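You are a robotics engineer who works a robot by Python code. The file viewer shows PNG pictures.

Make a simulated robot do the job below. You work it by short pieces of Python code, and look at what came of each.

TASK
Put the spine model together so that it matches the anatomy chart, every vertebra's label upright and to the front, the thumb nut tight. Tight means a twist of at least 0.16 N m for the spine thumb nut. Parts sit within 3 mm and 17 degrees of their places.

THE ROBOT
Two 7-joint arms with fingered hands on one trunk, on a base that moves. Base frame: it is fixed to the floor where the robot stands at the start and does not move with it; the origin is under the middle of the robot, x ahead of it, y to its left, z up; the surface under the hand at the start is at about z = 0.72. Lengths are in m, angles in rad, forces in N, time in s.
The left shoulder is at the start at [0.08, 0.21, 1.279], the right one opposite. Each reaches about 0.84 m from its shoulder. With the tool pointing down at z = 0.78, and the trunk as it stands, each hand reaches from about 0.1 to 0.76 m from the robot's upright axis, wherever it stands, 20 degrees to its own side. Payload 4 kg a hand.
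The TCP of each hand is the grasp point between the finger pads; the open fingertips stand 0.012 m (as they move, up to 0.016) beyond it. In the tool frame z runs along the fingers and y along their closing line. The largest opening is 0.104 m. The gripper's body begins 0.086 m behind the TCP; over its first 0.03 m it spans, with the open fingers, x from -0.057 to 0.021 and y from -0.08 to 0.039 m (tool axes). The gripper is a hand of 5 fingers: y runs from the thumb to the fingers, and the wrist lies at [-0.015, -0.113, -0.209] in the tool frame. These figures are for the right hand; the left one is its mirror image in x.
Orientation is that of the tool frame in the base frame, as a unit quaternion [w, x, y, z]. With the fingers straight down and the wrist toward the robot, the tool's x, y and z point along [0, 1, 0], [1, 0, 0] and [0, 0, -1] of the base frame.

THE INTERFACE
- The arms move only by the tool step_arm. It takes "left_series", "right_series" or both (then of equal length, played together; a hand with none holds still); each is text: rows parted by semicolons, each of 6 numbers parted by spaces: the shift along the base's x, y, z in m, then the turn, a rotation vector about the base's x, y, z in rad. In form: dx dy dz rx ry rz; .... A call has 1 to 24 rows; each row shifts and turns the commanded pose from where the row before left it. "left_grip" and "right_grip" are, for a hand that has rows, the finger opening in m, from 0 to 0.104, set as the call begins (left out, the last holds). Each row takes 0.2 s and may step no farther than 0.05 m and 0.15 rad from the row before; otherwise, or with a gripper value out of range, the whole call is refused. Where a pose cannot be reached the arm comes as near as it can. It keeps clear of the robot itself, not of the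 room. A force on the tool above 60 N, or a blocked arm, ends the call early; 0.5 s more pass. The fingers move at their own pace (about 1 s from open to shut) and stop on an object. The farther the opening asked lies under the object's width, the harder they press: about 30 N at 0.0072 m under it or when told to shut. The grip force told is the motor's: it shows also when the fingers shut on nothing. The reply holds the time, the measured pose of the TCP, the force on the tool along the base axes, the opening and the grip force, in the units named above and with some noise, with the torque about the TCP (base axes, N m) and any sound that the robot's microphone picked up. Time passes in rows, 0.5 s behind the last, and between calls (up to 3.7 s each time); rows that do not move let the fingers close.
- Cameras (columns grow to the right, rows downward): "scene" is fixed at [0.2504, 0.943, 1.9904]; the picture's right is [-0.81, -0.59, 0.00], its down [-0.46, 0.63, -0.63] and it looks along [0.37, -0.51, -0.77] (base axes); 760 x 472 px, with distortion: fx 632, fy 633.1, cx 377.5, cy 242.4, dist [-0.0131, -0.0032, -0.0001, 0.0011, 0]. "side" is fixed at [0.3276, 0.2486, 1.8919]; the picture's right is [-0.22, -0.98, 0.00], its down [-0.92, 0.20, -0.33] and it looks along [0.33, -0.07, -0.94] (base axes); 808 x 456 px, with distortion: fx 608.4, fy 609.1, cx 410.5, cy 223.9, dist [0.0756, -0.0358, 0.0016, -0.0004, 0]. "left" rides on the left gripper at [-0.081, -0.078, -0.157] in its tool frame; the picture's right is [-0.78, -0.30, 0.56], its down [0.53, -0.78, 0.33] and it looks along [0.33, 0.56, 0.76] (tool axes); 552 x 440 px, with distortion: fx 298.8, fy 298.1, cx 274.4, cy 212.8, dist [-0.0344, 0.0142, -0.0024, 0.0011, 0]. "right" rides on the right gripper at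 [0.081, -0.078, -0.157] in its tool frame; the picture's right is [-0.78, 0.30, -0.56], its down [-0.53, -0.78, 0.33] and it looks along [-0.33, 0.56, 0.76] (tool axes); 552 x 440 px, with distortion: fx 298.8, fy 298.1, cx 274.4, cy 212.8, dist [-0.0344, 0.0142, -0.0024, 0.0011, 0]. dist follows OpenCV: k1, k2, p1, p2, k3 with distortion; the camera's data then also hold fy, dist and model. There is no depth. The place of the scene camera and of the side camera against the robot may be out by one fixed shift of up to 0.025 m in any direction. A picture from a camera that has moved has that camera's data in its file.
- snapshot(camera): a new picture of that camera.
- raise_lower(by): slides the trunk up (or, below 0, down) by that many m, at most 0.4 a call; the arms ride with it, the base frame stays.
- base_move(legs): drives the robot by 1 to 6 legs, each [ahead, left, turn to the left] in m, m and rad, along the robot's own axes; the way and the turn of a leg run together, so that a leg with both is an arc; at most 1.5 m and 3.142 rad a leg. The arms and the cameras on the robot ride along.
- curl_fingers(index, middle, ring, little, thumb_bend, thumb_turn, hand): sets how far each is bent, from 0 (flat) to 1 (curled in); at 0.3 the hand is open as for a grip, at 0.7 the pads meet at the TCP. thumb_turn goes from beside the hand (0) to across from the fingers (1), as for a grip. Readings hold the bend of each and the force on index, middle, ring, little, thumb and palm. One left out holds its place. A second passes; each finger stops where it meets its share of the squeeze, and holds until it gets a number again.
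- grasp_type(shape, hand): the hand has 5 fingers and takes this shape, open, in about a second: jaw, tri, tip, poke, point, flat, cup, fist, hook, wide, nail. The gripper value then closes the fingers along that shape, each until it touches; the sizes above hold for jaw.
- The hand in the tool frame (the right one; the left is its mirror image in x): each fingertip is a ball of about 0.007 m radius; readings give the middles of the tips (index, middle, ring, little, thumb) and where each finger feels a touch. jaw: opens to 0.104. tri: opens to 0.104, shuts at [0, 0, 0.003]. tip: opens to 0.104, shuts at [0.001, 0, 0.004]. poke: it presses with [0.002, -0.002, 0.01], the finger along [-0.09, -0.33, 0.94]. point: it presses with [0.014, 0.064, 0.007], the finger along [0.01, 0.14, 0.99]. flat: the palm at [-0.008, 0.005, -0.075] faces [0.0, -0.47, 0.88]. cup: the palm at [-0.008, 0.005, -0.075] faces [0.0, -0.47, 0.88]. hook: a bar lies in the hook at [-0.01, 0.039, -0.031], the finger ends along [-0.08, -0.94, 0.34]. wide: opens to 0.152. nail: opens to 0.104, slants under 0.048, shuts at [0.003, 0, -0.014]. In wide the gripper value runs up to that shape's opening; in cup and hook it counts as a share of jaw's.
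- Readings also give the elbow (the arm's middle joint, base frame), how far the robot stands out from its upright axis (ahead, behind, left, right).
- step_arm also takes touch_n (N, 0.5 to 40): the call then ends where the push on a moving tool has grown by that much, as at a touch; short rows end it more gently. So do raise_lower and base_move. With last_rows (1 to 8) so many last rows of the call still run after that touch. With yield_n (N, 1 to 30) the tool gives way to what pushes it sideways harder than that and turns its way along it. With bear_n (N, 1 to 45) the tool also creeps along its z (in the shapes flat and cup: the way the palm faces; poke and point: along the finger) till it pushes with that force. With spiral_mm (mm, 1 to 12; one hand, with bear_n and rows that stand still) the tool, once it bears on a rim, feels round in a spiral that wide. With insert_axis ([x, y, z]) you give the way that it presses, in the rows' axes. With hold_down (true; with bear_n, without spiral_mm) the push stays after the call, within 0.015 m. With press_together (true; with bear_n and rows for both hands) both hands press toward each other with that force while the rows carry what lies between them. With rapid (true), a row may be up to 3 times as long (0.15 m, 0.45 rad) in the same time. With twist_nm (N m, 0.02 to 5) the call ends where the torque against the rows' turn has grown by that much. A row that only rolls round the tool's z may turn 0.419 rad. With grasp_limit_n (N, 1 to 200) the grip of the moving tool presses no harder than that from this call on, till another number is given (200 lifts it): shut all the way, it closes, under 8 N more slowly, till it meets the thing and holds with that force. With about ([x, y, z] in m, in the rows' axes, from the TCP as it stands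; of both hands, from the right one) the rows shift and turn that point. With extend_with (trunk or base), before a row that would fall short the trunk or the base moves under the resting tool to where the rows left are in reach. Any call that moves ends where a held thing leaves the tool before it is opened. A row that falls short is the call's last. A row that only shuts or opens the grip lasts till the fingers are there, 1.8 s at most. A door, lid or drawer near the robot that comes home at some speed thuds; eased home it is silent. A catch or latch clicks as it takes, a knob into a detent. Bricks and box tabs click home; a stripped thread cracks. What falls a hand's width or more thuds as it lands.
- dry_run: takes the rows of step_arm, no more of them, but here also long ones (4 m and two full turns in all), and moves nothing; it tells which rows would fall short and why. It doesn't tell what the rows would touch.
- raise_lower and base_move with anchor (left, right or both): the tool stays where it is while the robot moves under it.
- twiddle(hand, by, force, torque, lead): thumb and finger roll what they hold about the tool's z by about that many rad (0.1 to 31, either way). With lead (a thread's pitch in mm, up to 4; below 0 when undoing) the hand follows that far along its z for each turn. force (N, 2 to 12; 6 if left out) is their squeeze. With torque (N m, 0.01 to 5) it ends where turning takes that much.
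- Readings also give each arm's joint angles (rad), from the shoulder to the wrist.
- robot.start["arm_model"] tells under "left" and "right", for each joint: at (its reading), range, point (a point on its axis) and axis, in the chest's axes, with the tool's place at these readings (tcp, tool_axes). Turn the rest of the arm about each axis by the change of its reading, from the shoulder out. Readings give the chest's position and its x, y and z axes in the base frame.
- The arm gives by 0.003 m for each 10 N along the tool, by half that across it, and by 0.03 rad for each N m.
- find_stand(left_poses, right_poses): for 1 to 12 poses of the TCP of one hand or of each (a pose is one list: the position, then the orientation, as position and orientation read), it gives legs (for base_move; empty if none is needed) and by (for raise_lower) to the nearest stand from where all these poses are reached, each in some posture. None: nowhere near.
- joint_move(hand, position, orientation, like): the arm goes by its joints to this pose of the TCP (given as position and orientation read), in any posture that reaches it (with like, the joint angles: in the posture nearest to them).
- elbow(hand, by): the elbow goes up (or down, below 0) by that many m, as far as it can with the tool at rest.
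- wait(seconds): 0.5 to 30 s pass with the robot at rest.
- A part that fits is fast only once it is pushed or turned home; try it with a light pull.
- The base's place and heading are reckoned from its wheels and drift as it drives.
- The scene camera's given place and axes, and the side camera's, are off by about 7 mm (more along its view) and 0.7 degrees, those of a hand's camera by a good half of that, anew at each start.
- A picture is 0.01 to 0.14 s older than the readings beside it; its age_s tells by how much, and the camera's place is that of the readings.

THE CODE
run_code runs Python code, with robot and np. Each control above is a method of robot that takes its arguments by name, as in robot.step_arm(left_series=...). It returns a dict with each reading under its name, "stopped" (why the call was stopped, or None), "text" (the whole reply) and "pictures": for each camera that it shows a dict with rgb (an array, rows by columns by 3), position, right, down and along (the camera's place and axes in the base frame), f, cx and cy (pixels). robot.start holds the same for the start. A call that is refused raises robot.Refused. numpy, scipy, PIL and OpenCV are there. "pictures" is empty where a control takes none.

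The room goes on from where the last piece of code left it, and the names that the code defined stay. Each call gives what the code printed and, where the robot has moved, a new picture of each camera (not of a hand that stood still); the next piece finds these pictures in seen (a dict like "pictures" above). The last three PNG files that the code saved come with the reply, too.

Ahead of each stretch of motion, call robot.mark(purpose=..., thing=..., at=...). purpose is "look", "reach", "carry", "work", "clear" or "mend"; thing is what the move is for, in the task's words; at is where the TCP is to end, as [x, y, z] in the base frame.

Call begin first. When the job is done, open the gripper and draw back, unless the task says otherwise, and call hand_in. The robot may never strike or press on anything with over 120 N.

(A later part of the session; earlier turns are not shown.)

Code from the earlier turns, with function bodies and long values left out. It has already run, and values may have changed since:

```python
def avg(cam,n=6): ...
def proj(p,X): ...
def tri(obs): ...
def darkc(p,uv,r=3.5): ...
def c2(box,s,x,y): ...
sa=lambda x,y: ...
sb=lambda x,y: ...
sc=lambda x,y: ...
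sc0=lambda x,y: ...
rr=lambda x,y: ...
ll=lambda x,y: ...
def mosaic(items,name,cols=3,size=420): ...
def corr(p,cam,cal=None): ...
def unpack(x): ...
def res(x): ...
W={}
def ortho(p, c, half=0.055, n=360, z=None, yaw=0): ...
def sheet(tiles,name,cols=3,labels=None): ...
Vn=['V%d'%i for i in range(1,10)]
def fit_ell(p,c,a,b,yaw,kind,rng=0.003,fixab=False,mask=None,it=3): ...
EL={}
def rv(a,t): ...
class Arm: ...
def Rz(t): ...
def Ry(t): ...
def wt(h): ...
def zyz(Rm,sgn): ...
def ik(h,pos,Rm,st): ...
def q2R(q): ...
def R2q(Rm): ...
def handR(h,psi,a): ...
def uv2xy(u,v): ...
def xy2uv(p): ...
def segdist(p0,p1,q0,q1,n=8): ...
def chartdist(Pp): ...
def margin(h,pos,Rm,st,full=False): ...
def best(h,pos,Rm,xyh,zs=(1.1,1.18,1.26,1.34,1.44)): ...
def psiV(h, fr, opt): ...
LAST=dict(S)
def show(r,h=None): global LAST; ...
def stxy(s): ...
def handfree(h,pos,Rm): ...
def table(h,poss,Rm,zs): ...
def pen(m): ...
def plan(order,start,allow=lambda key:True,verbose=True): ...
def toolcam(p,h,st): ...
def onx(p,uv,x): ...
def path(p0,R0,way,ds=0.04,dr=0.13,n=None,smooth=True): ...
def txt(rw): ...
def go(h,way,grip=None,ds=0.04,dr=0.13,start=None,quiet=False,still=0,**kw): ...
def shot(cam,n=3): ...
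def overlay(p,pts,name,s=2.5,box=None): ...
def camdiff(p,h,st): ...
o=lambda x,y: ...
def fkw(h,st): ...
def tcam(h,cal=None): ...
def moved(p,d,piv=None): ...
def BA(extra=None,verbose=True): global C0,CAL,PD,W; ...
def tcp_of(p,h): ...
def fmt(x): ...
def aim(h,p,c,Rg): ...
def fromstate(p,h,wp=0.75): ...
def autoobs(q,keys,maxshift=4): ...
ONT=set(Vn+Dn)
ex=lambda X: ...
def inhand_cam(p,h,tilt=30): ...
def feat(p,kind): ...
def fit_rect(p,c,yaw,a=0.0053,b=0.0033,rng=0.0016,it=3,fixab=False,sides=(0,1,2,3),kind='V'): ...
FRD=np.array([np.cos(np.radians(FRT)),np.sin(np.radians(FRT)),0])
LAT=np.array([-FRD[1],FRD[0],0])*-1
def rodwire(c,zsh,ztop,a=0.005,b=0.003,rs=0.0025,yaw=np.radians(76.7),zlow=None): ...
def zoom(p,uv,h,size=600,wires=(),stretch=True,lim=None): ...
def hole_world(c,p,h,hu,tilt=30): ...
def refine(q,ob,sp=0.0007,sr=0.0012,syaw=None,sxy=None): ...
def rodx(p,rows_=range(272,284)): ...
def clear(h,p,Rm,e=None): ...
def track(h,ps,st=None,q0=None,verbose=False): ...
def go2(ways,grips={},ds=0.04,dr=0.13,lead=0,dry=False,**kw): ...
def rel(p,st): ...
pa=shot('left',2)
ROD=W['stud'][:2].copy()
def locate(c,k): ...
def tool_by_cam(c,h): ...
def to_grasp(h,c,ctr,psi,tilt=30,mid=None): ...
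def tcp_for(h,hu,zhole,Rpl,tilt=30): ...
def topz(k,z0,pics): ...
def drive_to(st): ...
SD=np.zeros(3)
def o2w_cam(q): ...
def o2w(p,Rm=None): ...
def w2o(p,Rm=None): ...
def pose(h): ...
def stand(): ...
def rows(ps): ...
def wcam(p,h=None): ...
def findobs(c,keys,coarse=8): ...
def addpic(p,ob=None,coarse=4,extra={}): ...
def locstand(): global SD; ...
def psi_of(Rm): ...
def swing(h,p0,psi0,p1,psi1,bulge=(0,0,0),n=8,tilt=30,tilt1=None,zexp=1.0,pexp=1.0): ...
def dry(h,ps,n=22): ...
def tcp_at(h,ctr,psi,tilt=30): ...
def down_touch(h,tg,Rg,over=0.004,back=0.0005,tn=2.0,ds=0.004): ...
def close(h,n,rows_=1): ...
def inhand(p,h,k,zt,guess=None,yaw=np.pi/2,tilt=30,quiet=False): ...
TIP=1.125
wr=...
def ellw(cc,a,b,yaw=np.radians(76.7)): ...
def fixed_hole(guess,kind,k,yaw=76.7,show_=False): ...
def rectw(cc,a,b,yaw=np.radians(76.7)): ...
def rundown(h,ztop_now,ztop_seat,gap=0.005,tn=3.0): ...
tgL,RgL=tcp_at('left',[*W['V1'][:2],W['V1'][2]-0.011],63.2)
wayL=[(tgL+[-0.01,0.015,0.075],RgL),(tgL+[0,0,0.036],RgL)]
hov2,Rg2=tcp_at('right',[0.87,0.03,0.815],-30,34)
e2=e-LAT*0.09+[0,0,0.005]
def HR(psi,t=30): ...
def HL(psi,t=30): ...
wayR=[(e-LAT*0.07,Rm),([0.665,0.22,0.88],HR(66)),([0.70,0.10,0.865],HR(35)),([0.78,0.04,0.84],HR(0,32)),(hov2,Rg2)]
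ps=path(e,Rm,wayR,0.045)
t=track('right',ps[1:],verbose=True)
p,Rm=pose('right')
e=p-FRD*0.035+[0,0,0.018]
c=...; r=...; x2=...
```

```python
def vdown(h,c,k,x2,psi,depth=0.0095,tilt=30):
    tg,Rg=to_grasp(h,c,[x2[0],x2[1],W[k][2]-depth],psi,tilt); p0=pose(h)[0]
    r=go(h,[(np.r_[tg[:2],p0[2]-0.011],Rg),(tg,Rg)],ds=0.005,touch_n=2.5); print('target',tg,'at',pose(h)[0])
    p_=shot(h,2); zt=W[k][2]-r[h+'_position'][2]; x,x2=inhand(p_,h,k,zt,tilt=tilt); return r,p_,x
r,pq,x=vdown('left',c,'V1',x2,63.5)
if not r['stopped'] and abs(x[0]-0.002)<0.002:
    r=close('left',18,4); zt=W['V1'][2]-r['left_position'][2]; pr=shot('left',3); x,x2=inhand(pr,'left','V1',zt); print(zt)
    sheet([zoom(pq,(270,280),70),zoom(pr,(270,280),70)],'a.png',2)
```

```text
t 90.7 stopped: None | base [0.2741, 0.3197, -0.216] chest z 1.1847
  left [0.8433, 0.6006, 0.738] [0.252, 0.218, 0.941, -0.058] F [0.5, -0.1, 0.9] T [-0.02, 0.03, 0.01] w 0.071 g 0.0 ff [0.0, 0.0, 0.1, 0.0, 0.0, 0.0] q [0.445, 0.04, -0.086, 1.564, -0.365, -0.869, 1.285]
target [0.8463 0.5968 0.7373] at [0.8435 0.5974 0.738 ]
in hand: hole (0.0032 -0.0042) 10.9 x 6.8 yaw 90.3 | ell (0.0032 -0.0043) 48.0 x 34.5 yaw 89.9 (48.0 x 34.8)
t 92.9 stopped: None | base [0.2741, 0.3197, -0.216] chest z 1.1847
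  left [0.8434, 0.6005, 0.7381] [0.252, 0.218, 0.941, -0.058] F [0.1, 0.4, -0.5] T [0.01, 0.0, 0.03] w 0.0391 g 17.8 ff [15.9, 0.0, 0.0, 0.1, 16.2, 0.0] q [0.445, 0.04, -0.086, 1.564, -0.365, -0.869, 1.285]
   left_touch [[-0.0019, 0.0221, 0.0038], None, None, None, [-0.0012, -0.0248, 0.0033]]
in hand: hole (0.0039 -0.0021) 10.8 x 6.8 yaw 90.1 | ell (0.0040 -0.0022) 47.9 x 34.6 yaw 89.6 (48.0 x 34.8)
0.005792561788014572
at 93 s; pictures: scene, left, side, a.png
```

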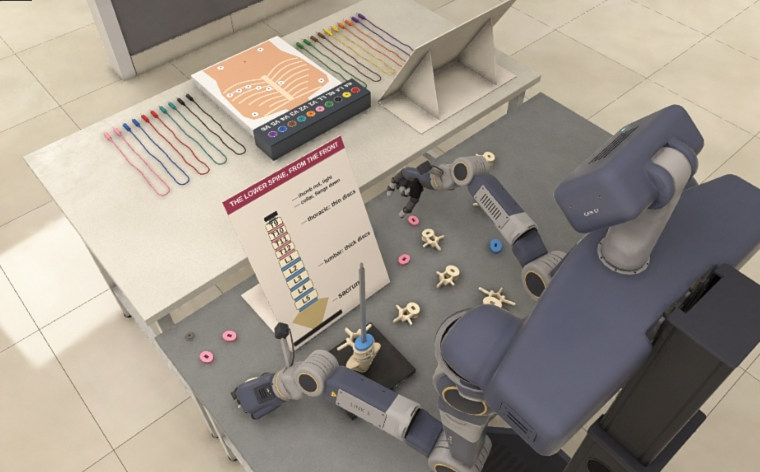

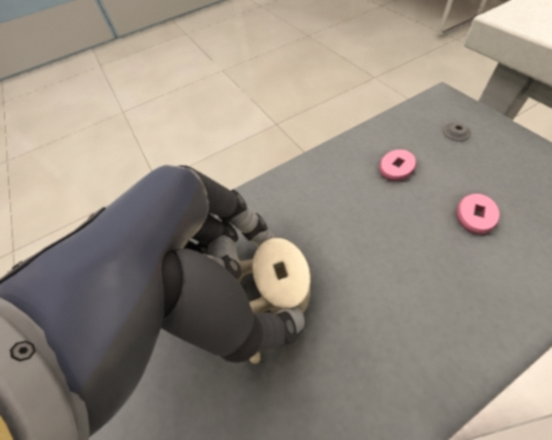

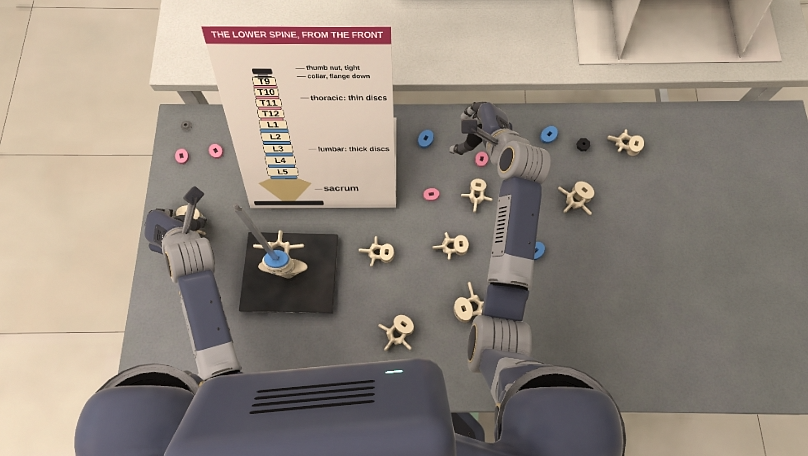

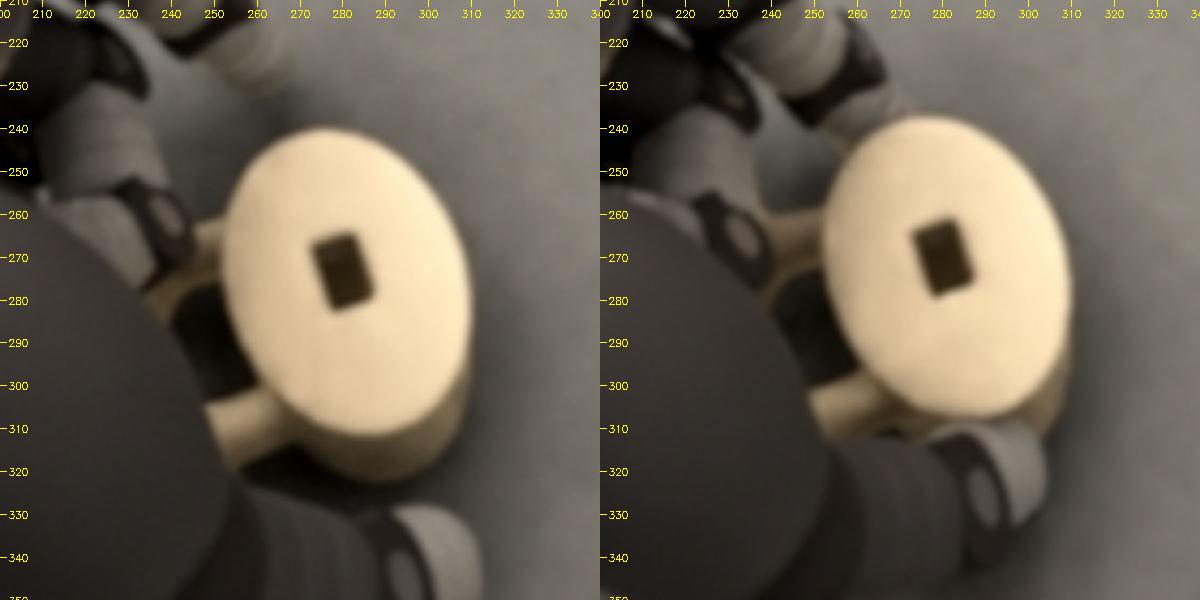

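```python
ONT.discard('V1'); hu=np.array([x[0],x[1],zt]); HT={k:W[k][2]-0.7200 for k in Vn}; print(HT)
Rpl=HL(-103.3); hover=tcp_for('left',hu,TIP+0.008+HT['V1'],Rpl); print(hover)
robot.mark(purpose='carry',thing='vertebra L4',at=[hover[0],hover[1],0.877])
r=robot.raise_lower(by=0.26); show(r,'left')
p,Rm=pose('left'); way=swing('left',p,psi_of(Rm),hover,-103.3,zexp=2.5); ps=path(p,Rm,way,0.045,0.14)
print(len(ps),track('left',ps[1:])); print(robot.dry_run(left_series=txt(rows(ps)))['text']); print(r['left_elbow'])
Q,E,w,sh=ik('left',hover,Rpl,stand())
for q_,e_ in list(zip(Q,E))[::2]:
    if q_[5]<0: print(q_.round(2),e_.round(3))
```

```text
{'V1': np.float64(0.023892561788014577), 'V2': np.float64(0.018981481721861537), 'V3': np.float64(0.018824395254942172), 'V4': np.float64(0.017257340427239032), 'V5': np.float64(0.02062983241136862), 'V6': np.float64(0.023338916106267704), 'V7': np.float64(0.024145915059883838), 'V8': np.float64(0.022933576116814902), 'V9': np.float64(0.0225472440958725)}
[0.6802 0.4142 1.1511]
t 96.7 stopped: None | base [0.2741, 0.3197, -0.216] chest z 1.4431
  left [0.8451, 0.6008, 0.9974] [0.252, 0.217, 0.941, -0.057] F [0.6, 0.0, -0.7] T [0.02, -0.01, 0.03] w 0.0378 g 18.0 ff [16.8, 0.0, 0.0, 0.1, 16.8, 0.0] q [0.478, 0.038, -0.119, 1.567, -0.363, -0.871, 1.285]
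   left_touch [[-0.0025, 0.0231, 0.0034], None, None, None, [-0.0005, -0.0244, 0.0029]]
22 ('margin 0.00 jump 0.23', array([ 0.81,  0.87, -1.07,  1.36,  1.59, -1.97, -0.86]), 'rod,chart,table', array([0.032, 0.087, 0.292]))
every row is in reach
left fingertips at the last pose, as now bent (base frame): [[0.671, 0.392, 1.149], [0.716, 0.411, 1.199], [0.734, 0.409, 1.196], [0.746, 0.407, 1.194], [0.685, 0.446, 1.15]]
[0.3905, 0.5102, 1.1419]
[-0.2   1.86  2.51  1.36 -2.06 -1.59 -2.21] [0.65  0.381 1.543]
[-0.27  1.8   2.38  1.36 -1.96 -1.67 -2.25] [0.645 0.359 1.526]
[-0.33  1.74  2.26  1.36 -1.85 -1.75 -2.28] [0.639 0.341 1.505]
[-0.38  1.67  2.15  1.36 -1.75 -1.84 -2.3 ] [0.632 0.325 1.482]
[-0.42  1.59  2.04  1.36 -1.64 -1.92 -2.31] [0.625 0.312 1.458]
[ 0.81  0.87 -1.07  1.36  1.59 -1.97 -0.86] [0.572 0.645 1.242]
[ 0.86  0.95 -1.2   1.36  1.7  -1.88 -0.87] [0.578 0.664 1.263]
[ 0.89  1.03 -1.33  1.36  1.8  -1.79 -0.89] [0.585 0.68  1.285]
[ 0.9   1.12 -1.45  1.36  1.9  -1.71 -0.91] [0.592 0.692 1.31 ]
[ 0.91  1.21 -1.56  1.36  2.01 -1.63 -0.95] [0.6   0.701 1.336]
[ 0.91  1.3  -1.67  1.36  2.12 -1.55 -0.99] [0.607 0.706 1.363]
[ 0.89  1.38 -1.77  1.36  2.23 -1.48 -1.04] [0.615 0.707 1.391]
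[ 0.87  1.47 -1.88  1.36  2.34 -1.41 -1.1 ] [0.622 0.703 1.418]
[ 0.84  1.55 -1.98  1.36  2.47 -1.35 -1.16] [0.63  0.696 1.445]
[ 0.8   1.63 -2.09  1.36  2.59 -1.3  -1.24] [0.636 0.685 1.47 ]
[ 0.75  1.7  -2.21  1.36  2.72 -1.26 -1.32] [0.643 0.671 1.494]
[ 0.7   1.77 -2.32  1.36  2.86 -1.23 -1.4 ] [0.648 0.653 1.516]
at 97 s; pictures: scene, right, left, side
```

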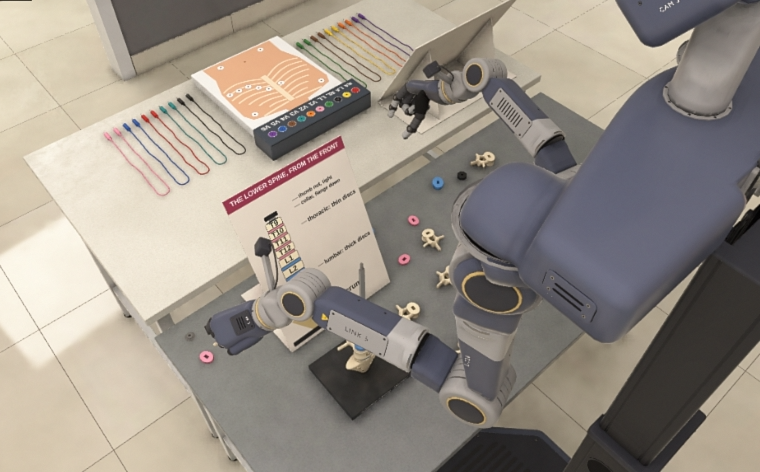

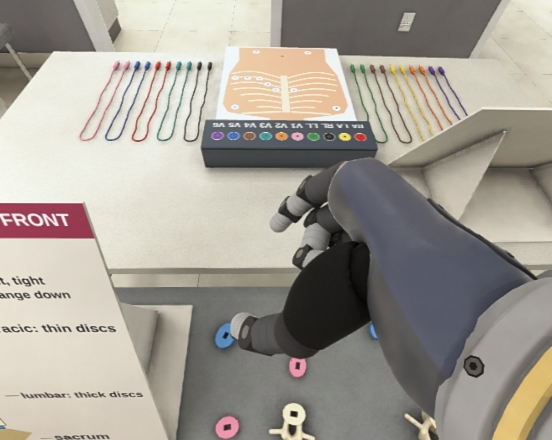

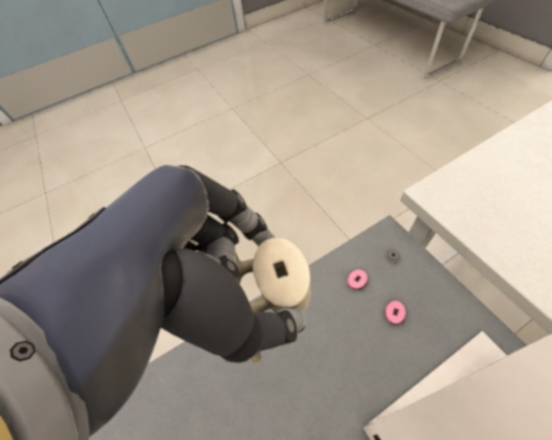

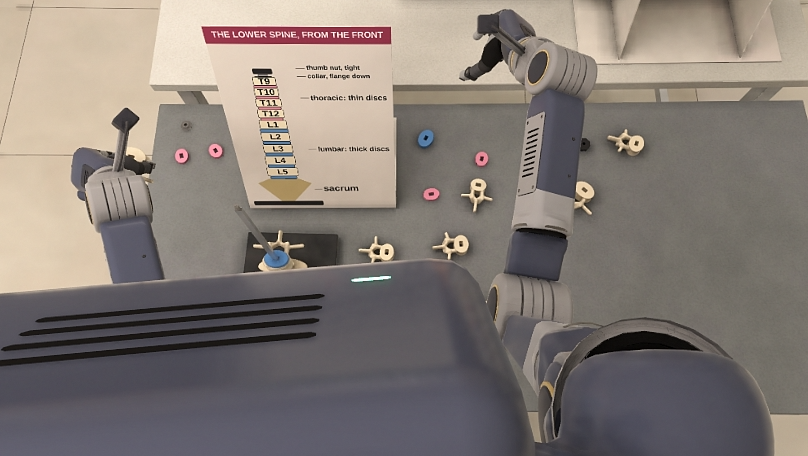

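```python
r=robot.elbow(hand='left',by=0.085); show(r,'left'); print(r['left_elbow'])
p,Rm=pose('left'); way=swing('left',p,psi_of(Rm),hover+[0,0,0.002],-103.3,zexp=2.5); ps=path(p,Rm,way,0.045,0.14)
t=track('left',ps[1:]); print(t); d=robot.dry_run(left_series=txt(rows(ps)))['text']; print(d)
if d.startswith('every') and t[3].min()>0.025:
    r=go('left',way,ds=0.045,dr=0.14,still=2); print(r['left_elbow'])
    pu=shot('left',4); ob=addpic(pu); print(list(ob)); c=locstand() if ob else wcam(pu); x,x2=inhand(pu,'left','V1',zt,guess=hu[:2].tolist()); hw,Rw=hole_world(c,pu,'left',[x[0],x[1],zt]); print(hw,ROD,psi_of(Rw))
    s1=shot('side',3); s2=shot('scene',3); cs1=corr(s1,'side'); cs2=corr(s2,'scene')
    w2=wr+[rectw([*ROD,hw[2]],0.0054,0.0034),ellw([*ROD,hw[2]],0.024,0.0174),ellw([*ROD,hw[2]-HT['V1']],0.024,0.0174)]
    sheet([zoom(c,(285,310),80,wires=w2),zoom(cs1,(230,200),28,wires=w2),zoom(cs2,(360,256),22,wires=w2)],'a.png',3)
```

```text
t 99.8 stopped: None | base [0.2741, 0.3197, -0.216] chest z 1.4437
  left [0.8452, 0.6012, 0.9979] [0.252, 0.218, 0.941, -0.058] F [-0.5, 0.7, -0.7] T [0.03, -0.01, 0.01] w 0.0378 g 17.8 ff [16.5, 0.0, 0.0, 0.1, 16.7, 0.0] q [1.497, 0.756, -1.92, 1.567, -0.099, -1.052, 2.169]
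   left_touch [[-0.0023, 0.0224, 0.0039], None, None, None, [-0.0009, -0.0245, 0.0023]]
[0.442, 0.7185, 1.2301]
('margin 0.43 jump 0.59', array([ 0.91,  1.3 , -1.66,  1.36,  2.12, -1.55, -0.99]), 'rod,chart,table', array([0.034, 0.087, 0.292]))
every row is in reach
left fingertips at the last pose, as now bent (base frame): [[0.671, 0.391, 1.151], [0.716, 0.41, 1.201], [0.733, 0.408, 1.198], [0.746, 0.406, 1.196], [0.685, 0.445, 1.152]]
t 106.1 stopped: None | base [0.2741, 0.3197, -0.216] chest z 1.443
  left [0.6786, 0.4144, 1.1544] [-0.031, 0.959, -0.11, -0.259] F [0.0, -0.6, -0.7] T [0.05, 0.0, 0.03] w 0.0378 g 17.9 ff [16.2, 0.0, 0.1, 0.1, 16.4, 0.0] q [0.925, 1.201, -1.548, 1.401, 2.002, -1.628, -0.915]
   left_touch [[-0.0022, 0.022, 0.0038], None, None, None, [-0.0011, -0.0253, 0.0026]]
[0.5999, 0.7048, 1.3336]
['V8', 'V5', 'V9']
drift [-0.0009 -0.0023 -0.0052] last pic [-0.0002  0.0002  0.      0.0005  0.0003  0.0006] ['V8', 'V5', 'V9'] rms 0.52
in hand: hole (0.0048 -0.0017) 10.4 x 7.0 yaw 90.6 | ell (0.0050 -0.0021) 47.7 x 34.1 yaw 88.6 (48.0 x 34.8)
[0.6733 0.4153 1.1602] [0.6769 0.4171] -103.42140889391048
at 106 s; pictures: scene, left, side, a.png
```

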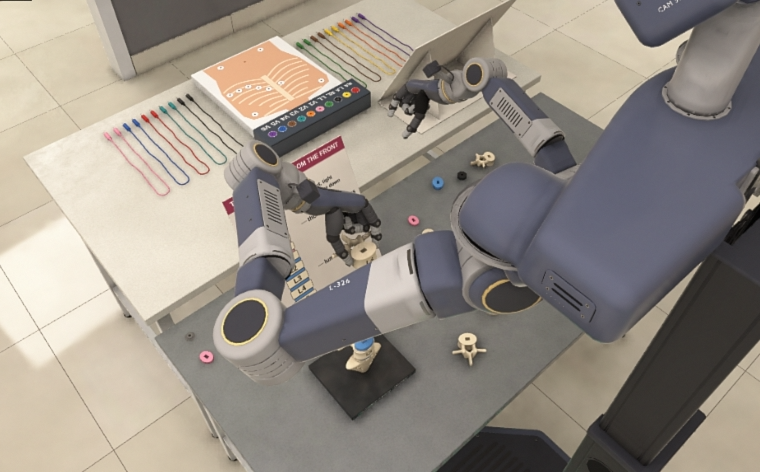

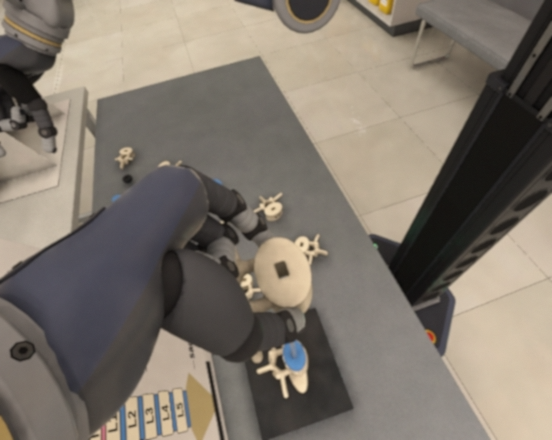

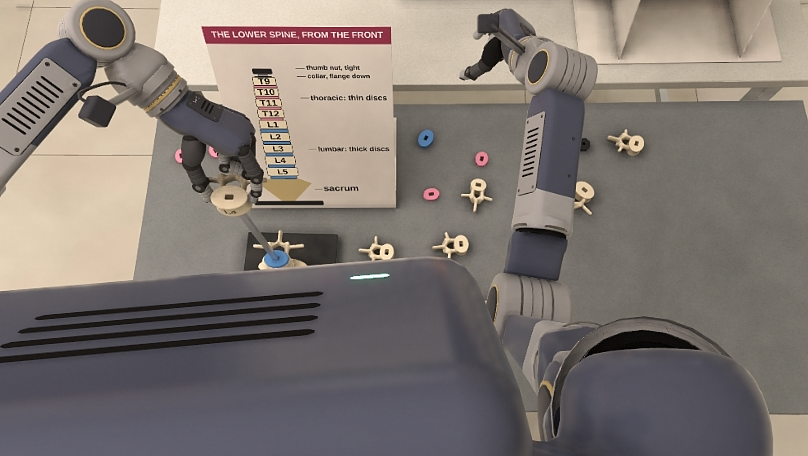

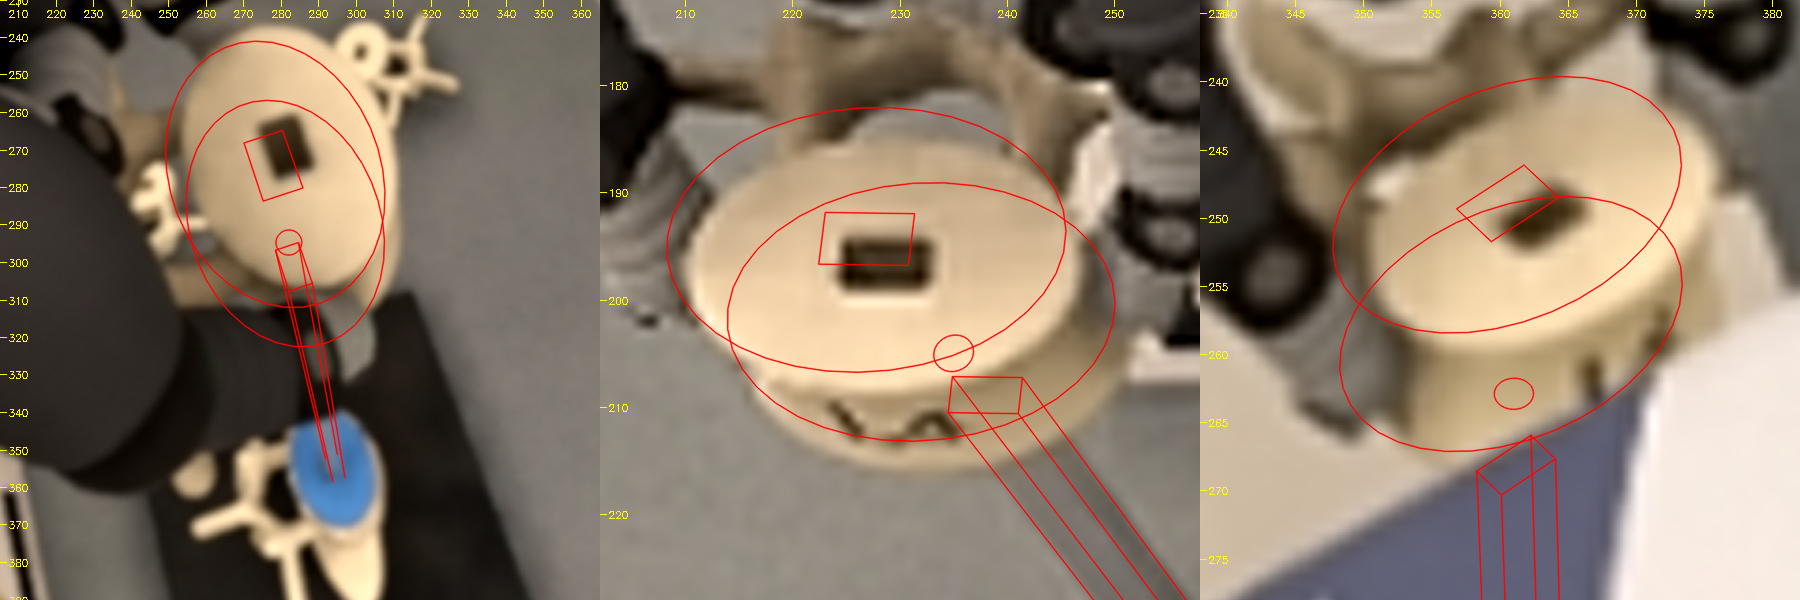

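```python
def hole3(h,k,zt,guess,n=3,draw=True,name='a.png',kind=None,tilt=30,use=('side','scene'),psi_part=76.7):
    "where the held part's hole is: by the hand camera and by the fixed cameras"
    kind=kind or k[0]; p_=shot(h,n); c=wcam(p_); ob=findobs(c,ONT,3)
    if ob: c,d=refine(c,ob)
    x,x2=inhand(p_,h,k,zt,guess=list(guess[:2]),tilt=tilt); xm=(x[:2]+x2[:2])/2; hw,Rw=hole_world(c,p_,h,[xm[0],xm[1],zt],tilt)
    B_=np.array([-FRD[:2],LAT[:2]]); out={'hand':hw,'hu':np.r_[xm,zt],'yaw':psi_of(Rw)+np.degrees((x[4]+x2[4])/2)-90}
    print('hand cam',hw,'back,left mm',(B_@(hw[:2]-ROD)*1000).round(1),'yaw %.1f'%out['yaw'],list(ob)); tiles=[];obs=[]
    w2=wr+[rectw([*ROD,hw[2]],0.0054,0.0034),ellw([*ROD,hw[2]],EL[k][2],EL[k][3])]
    tiles.append(zoom(c,proj(c,hw)[0]+[0,12],55,wires=w2))
    for cam in use:
        c_=corr(avg(cam,n),cam); y,e=fit_rect(c_,hw,np.radians(psi_part),0.0054,0.0034,rng=0.0025,kind=kind,fixab=True)
        y2,e2,n2=fit_ell(c_,hw,EL[k][2],EL[k][3],np.radians(psi_part),kind,0.0025,fixab=True)
        print('   ',cam,'rect',(B_@(y[:2]-ROD)*1000).round(1),'%.1f e%.2f'%(np.degrees(y[4]),e),'ell',(B_@(y2[:2]-ROD)*1000).round(1),'%.1f e%.2f'%(np.degrees(y2[4]),e2),n2)
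        obs.append((c_,proj(c_,[y[0],y[1],hw[2]])[0])); tiles.append(zoom(c_,proj(c_,hw)[0]+[0,4],26 if cam=='side' else 20,wires=w2))
    if len(obs)==2:
        X,e=tri(obs); out['fixed']=X; print('fixed   ',X,'back,left mm',(B_@(X[:2]-ROD)*1000).round(1),e)
    if draw: sheet(tiles,name,3)
    return out
X,e=tri([(cs1,np.array([228.7,196.7])),(cs2,np.array([362.9,249.8]))]); print('fixed',X,e,hw)
Xm=(X+hw)/2; p,Rm=pose('left'); d=np.r_[ROD-Xm[:2],TIP+0.003+HT['V1']-Xm[2]]; print(d)
r=go('left',[(p+d,Rm)],ds=0.005,still=2)
o_=hole3('left','V1',zt,hu)
```

```text
fixed [0.6733 0.4155 1.1589] [array([0.04, 0.14]), array([-0.08, -0.07])] [0.6733 0.4153 1.1602]
[ 0.0035  0.0017 -0.0077]
t 107.0 stopped: None | base [0.2741, 0.3197, -0.216] chest z 1.443
  left [0.6809, 0.4173, 1.1473] [-0.031, 0.959, -0.11, -0.259] F [-0.1, -0.2, -0.8] T [0.01, 0.01, -0.02] w 0.0378 g 17.6 ff [16.2, 0.0, 0.0, 0.0, 16.5, 0.0] q [0.922, 1.19, -1.553, 1.377, 1.991, -1.628, -0.934]
   left_touch [[-0.0026, 0.0222, 0.0041], None, None, None, [-0.0014, -0.0248, 0.0032]]
in hand: hole (0.0048 -0.0017) 10.4 x 7.0 yaw 90.7 | ell (0.0050 -0.0021) 47.7 x 34.1 yaw 88.7 (48.0 x 34.8)
hand cam [0.6759 0.4182 1.1533] back,left mm [-1.2  0.8] yaw -103.7 ['V8', 'V5', 'V9']
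    side rect [-0.8 -0.4] 76.9 e0.13 ell [-1.2  0. ] 79.2 e0.46 89
    scene rect [-22.2 792.9] 78.1 e0.34 ell [-1.8  0.2] 80.6 e0.32 83
fixed    [-0.112   0.4086  2.6492] back,left mm [-765.7 -189.7] [array([ 226.11, -109.12]), array([-350.17,  473.83])]
at 107 s; pictures: scene, left, side, a.png
```

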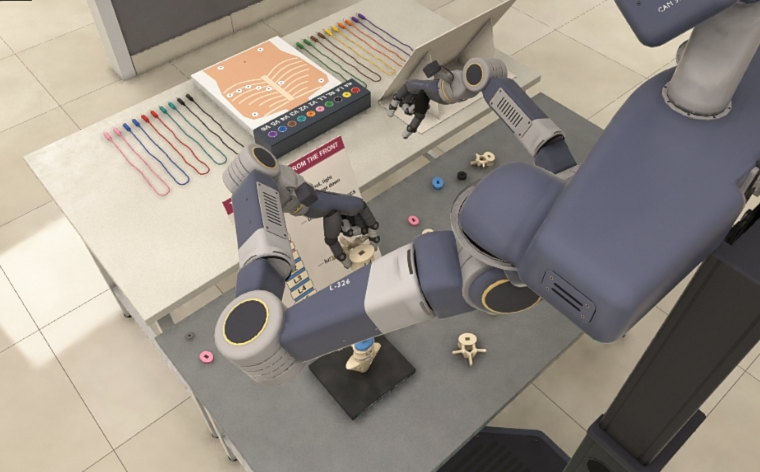

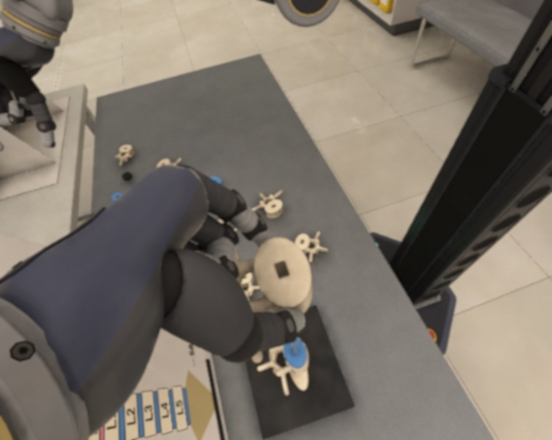

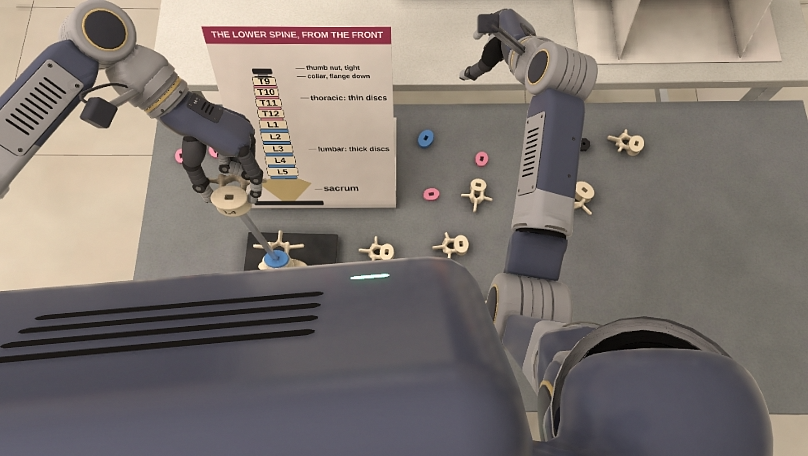

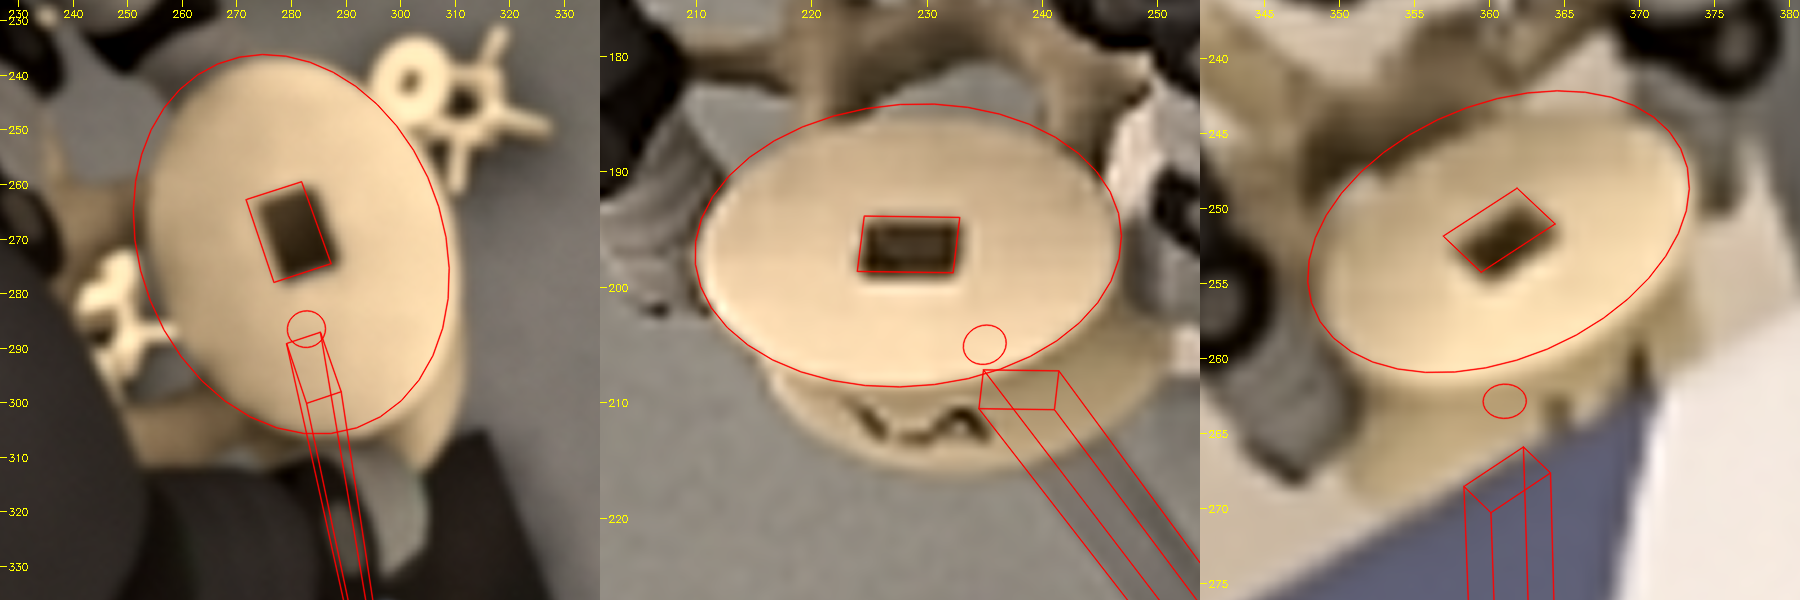

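```python
def thread(h,back,left,drop,tn=3.0,ds=0.005):
    p,Rm=pose(h); d=-FRD*back/1000+LAT*left/1000
    r=go(h,[(p+d+[0,0,-0.0015],Rm),(p+d+[0,0,-drop],Rm)],ds=ds,touch_n=tn); print('went down',p[2]-r[h+'_position'][2],'side',(np.array([-FRD,LAT])@(pose(h)[0]-p)*1000).round(1)); return r
def look(h,hu,tilt=30,name='a.png',half=45):
    p_=shot(h,3); c=wcam(p_); ob=findobs(c,ONT,3)
    if ob: c,d=refine(c,ob)
    hw=hole_world(c,p_,h,hu,tilt)[0]; print('hole top',hw,'back,left mm',(np.array([-FRD[:2],LAT[:2]])@(hw[:2]-ROD)*1000).round(1))
    sheet([zoom(c,proj(c,hw)[0],half),zoom(c,proj(c,hw)[0],half,wires=wr)],name,2); return hw
hu=o_['hu']; r=thread('left',1.2,-0.3,0.046); hw=look('left',hu)
```

```text
t 109.6 stopped: None | base [0.2741, 0.3197, -0.216] chest z 1.4431
  left [0.6846, 0.4168, 1.1] [-0.031, 0.959, -0.11, -0.259] F [-0.2, -0.1, -0.1] T [0.01, 0.03, -0.02] w 0.0383 g 18.1 ff [16.7, 0.1, 0.0, 0.1, 17.3, 0.0] q [0.902, 1.119, -1.611, 1.293, 1.934, -1.58, -1.026]
   left_touch [[-0.0019, 0.0208, 0.0042], None, None, None, [-0.0017, -0.025, 0.0028]]
went down 0.047299999999999676 side [3.7 0.3]
hole top [0.6781 0.4176 1.1058] back,left mm [1.1 0.8]
at 110 s; pictures: scene, left, side, a.png
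```

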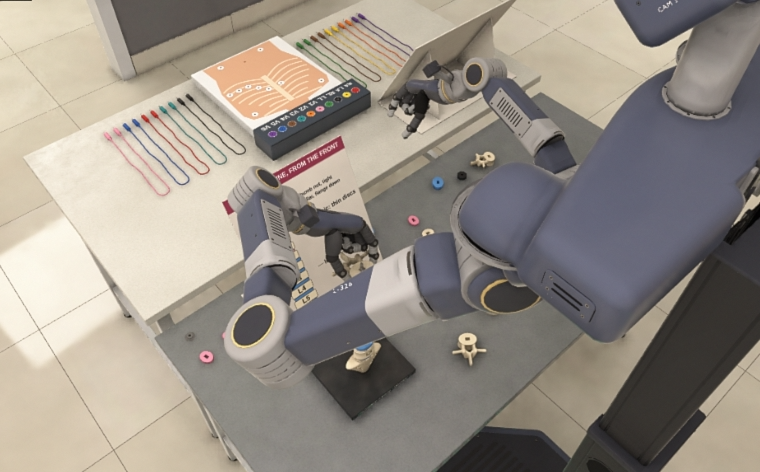

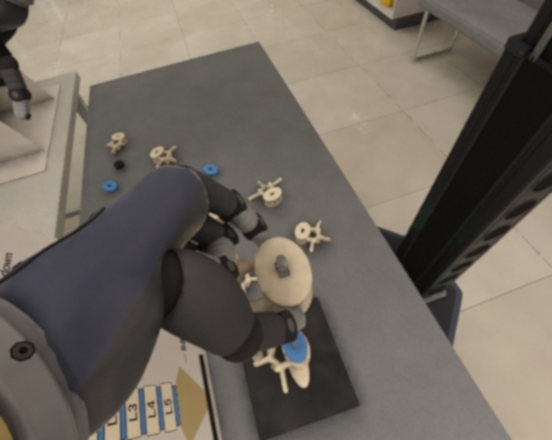

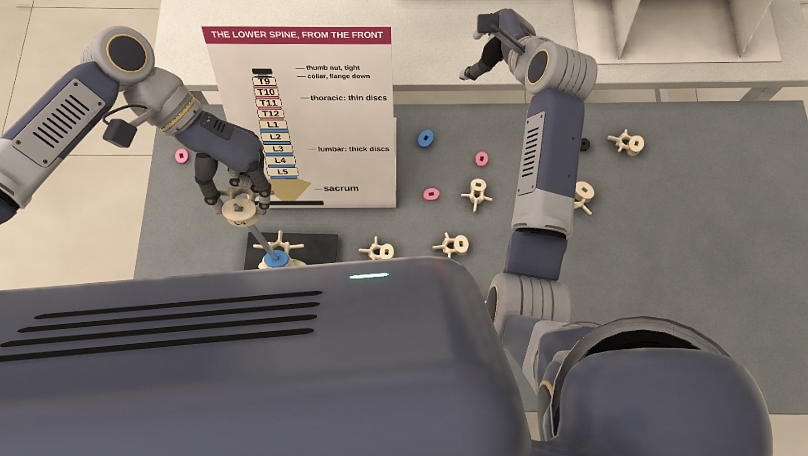

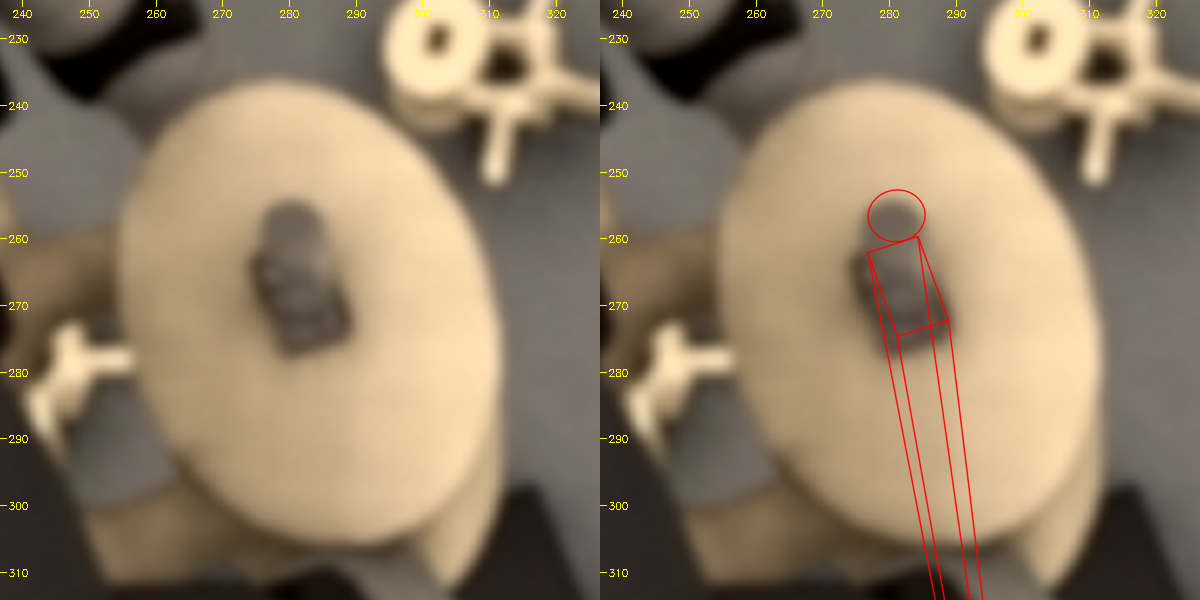

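```python
def rundown(h,ztop_now,ztop_seat,gap=0.005,tn=3.0):
    p,Rm=pose(h); dz=ztop_seat-ztop_now; cl=clear(h,p+[0,0,dz],Rm,o2w(LAST[h+'_elbow'])+[0,0,dz]); o='left' if h=='right' else 'right'
    po,Ro=pose(o); co=np.min([clear(o,po+[0,0,z],Ro,o2w(LAST[o+'_elbow'])+[0,0,z]) for z in np.linspace(0,dz,8)],0)
    print('clearance at the seat',cl,'other arm',co,'chest then',LAST['chest position'][2]+dz)
    assert cl[1]>0.03 and co.min()>0.025
    r=robot.raise_lower(by=float(dz+gap)); show(r,h)
    if r['stopped']: return r
    r=robot.raise_lower(by=-gap-0.005,touch_n=tn); show(r,h); print('top of part at',ztop_now+r[h+'_position'][2]-p[2],'expected',ztop_seat); return r
r=rundown('left',hw[2],0.8588+HT['V1'])
```

```text
clearance at the seat [0.0211 0.0881 0.1544] other arm [0.3424 0.1076 0.1329] chest then 1.2199506073066035
t 112.9 stopped: None | base [0.2741, 0.3197, -0.216] chest z 1.2263
  left [0.683, 0.4155, 0.8818] [-0.03, 0.959, -0.109, -0.259] F [0.0, 0.9, -0.1] T [0.01, 0.0, -0.03] w 0.0379 g 17.6 ff [16.1, 0.0, 0.0, 0.0, 16.6, 0.0] q [0.901, 1.119, -1.609, 1.29, 1.934, -1.581, -1.028]
   left_touch [[-0.0018, 0.0215, 0.0042], None, None, None, [0.0001, -0.0249, 0.0026]]
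t 113.8 stopped: the force on the tool changed by as much as was asked; the commanded pose is now the measured one | base [0.2741, 0.3197, -0.216] chest z 1.2258
  left [0.6834, 0.4152, 0.8824] [-0.03, 0.959, -0.11, -0.259] F [1.3, 0.7, 0.2] T [-0.03, -0.03, -0.01] w 0.0382 g 17.4 ff [16.9, 0.0, 0.0, 0.0, 17.1, 0.0] q [0.899, 1.115, -1.611, 1.286, 1.932, -1.58, -1.031]
   left_touch [[-0.0021, 0.0207, 0.0045], None, None, None, [-0.0022, -0.0253, 0.0042]]
top of part at 0.8882419544814113 expected 0.8826925617880146
at 114 s; pictures: scene, right, left, side
```

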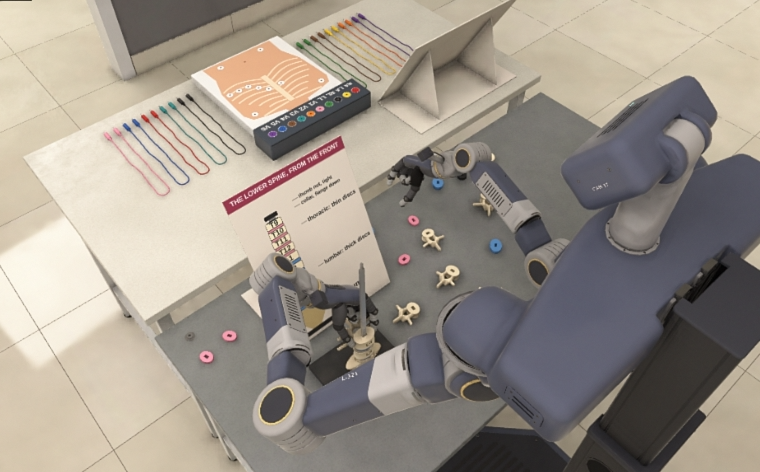

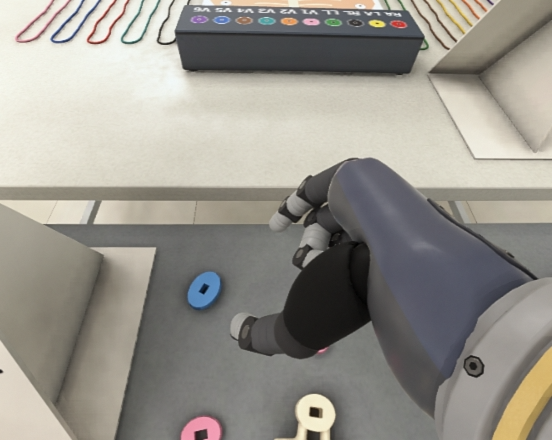

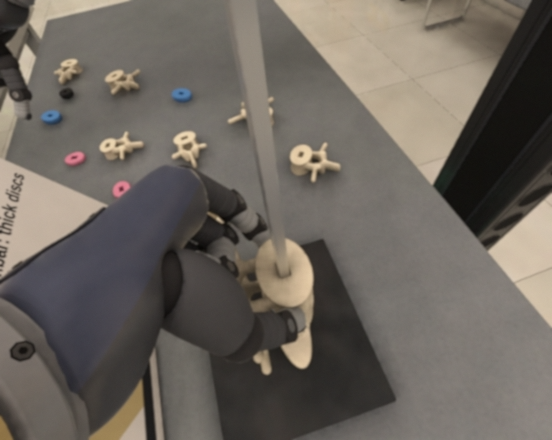

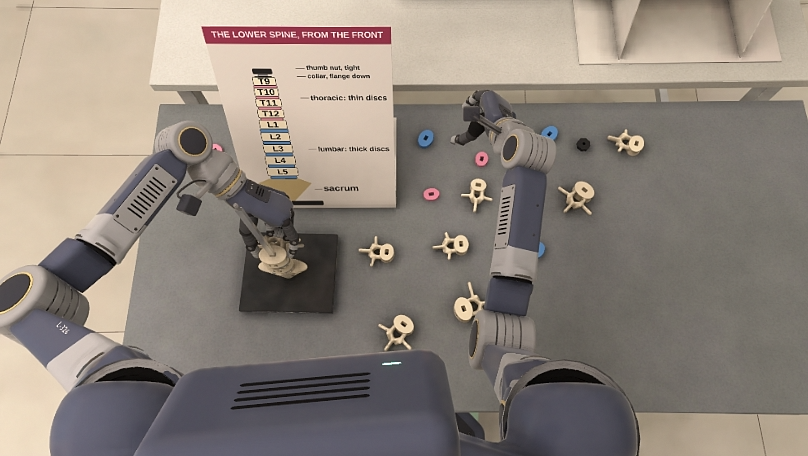

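```python
def zfit(c,k,z0,kind=None,a=None,b=None):
    kind=kind or k[0]; z=z0
    for i in range(3):
        x,e,n=fit_ell(c,[*ROD,z],a or EL[k][2],b or EL[k][3],np.radians(76.7),kind,0.003)
        d=np.r_[x[:2],z]-c['position']; t=((ROD-c['position'][:2])@d[:2])/(d[:2]@d[:2]); z=c['position'][2]+t*d[2]
    return round(z,4),fmt(x),round(e,2)
sd_=SD.copy(); SD=np.zeros(3); ca=wcam(pa); ca,_=refine(ca,findobs(ca,{'V1','P1','P2'})); SD=sd_
print('disc 1 top',zfit(ca,'B1',0.822))
pv=shot('left',3); cv_=wcam(pv); cv_,_=refine(cv_,findobs(cv_,ONT)); print('L4 top now',zfit(cv_,'V1',0.887))
cu=wcam(pu); cu,_=refine(cu,findobs(cu,ONT)); print('disc 2 top',zfit(cu,'B1',0.858))
s1=shot('side',4); s2=shot('scene',4); cs1=corr(s1,'side'); cs2=corr(s2,'scene'); print(zfit(cs1,'V1',0.887),zfit(cs2,'V1',0.887))
ws=[ellw([*ROD,z],0.024,0.0174) for z in(0.888,0.864)]+[ellw([*ROD,z],0.025,0.0178) for z in(0.849,0.825)]
sheet([zoom(cs1,(276,258),26),zoom(cs2,(362,343),26),zoom(ca,(352,272),40,wires=[ellw([*ROD,z],0.021,0.0155) for z in(0.822,0.814)]),zoom(cs1,(276,258),26,wires=ws),zoom(cs2,(362,343),26,wires=ws),zoom(cv_,(285,300),60)],'a.png',3)
```

```text
disc 1 top (np.float64(0.8201), '(0.6774 0.4163) 44.6 x 32.8 yaw 69.3', np.float64(0.09))
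L4 top now (np.float64(0.8861), '(0.6765 0.4172) 48.0 x 34.8 yaw 77.1', np.float64(0.08))
disc 2 top (np.float64(0.8563), '(0.6777 0.4168) 43.5 x 30.4 yaw 75.7', np.float64(0.07))
(np.float64(0.8861), '(0.6768 0.4172) 47.3 x 34.2 yaw 76.7', np.float64(0.15)) (np.float64(0.8848), '(0.6766 0.4169) 47.4 x 34.5 yaw 77.4', np.float64(0.21))
at 114 s; pictures: a.png
```

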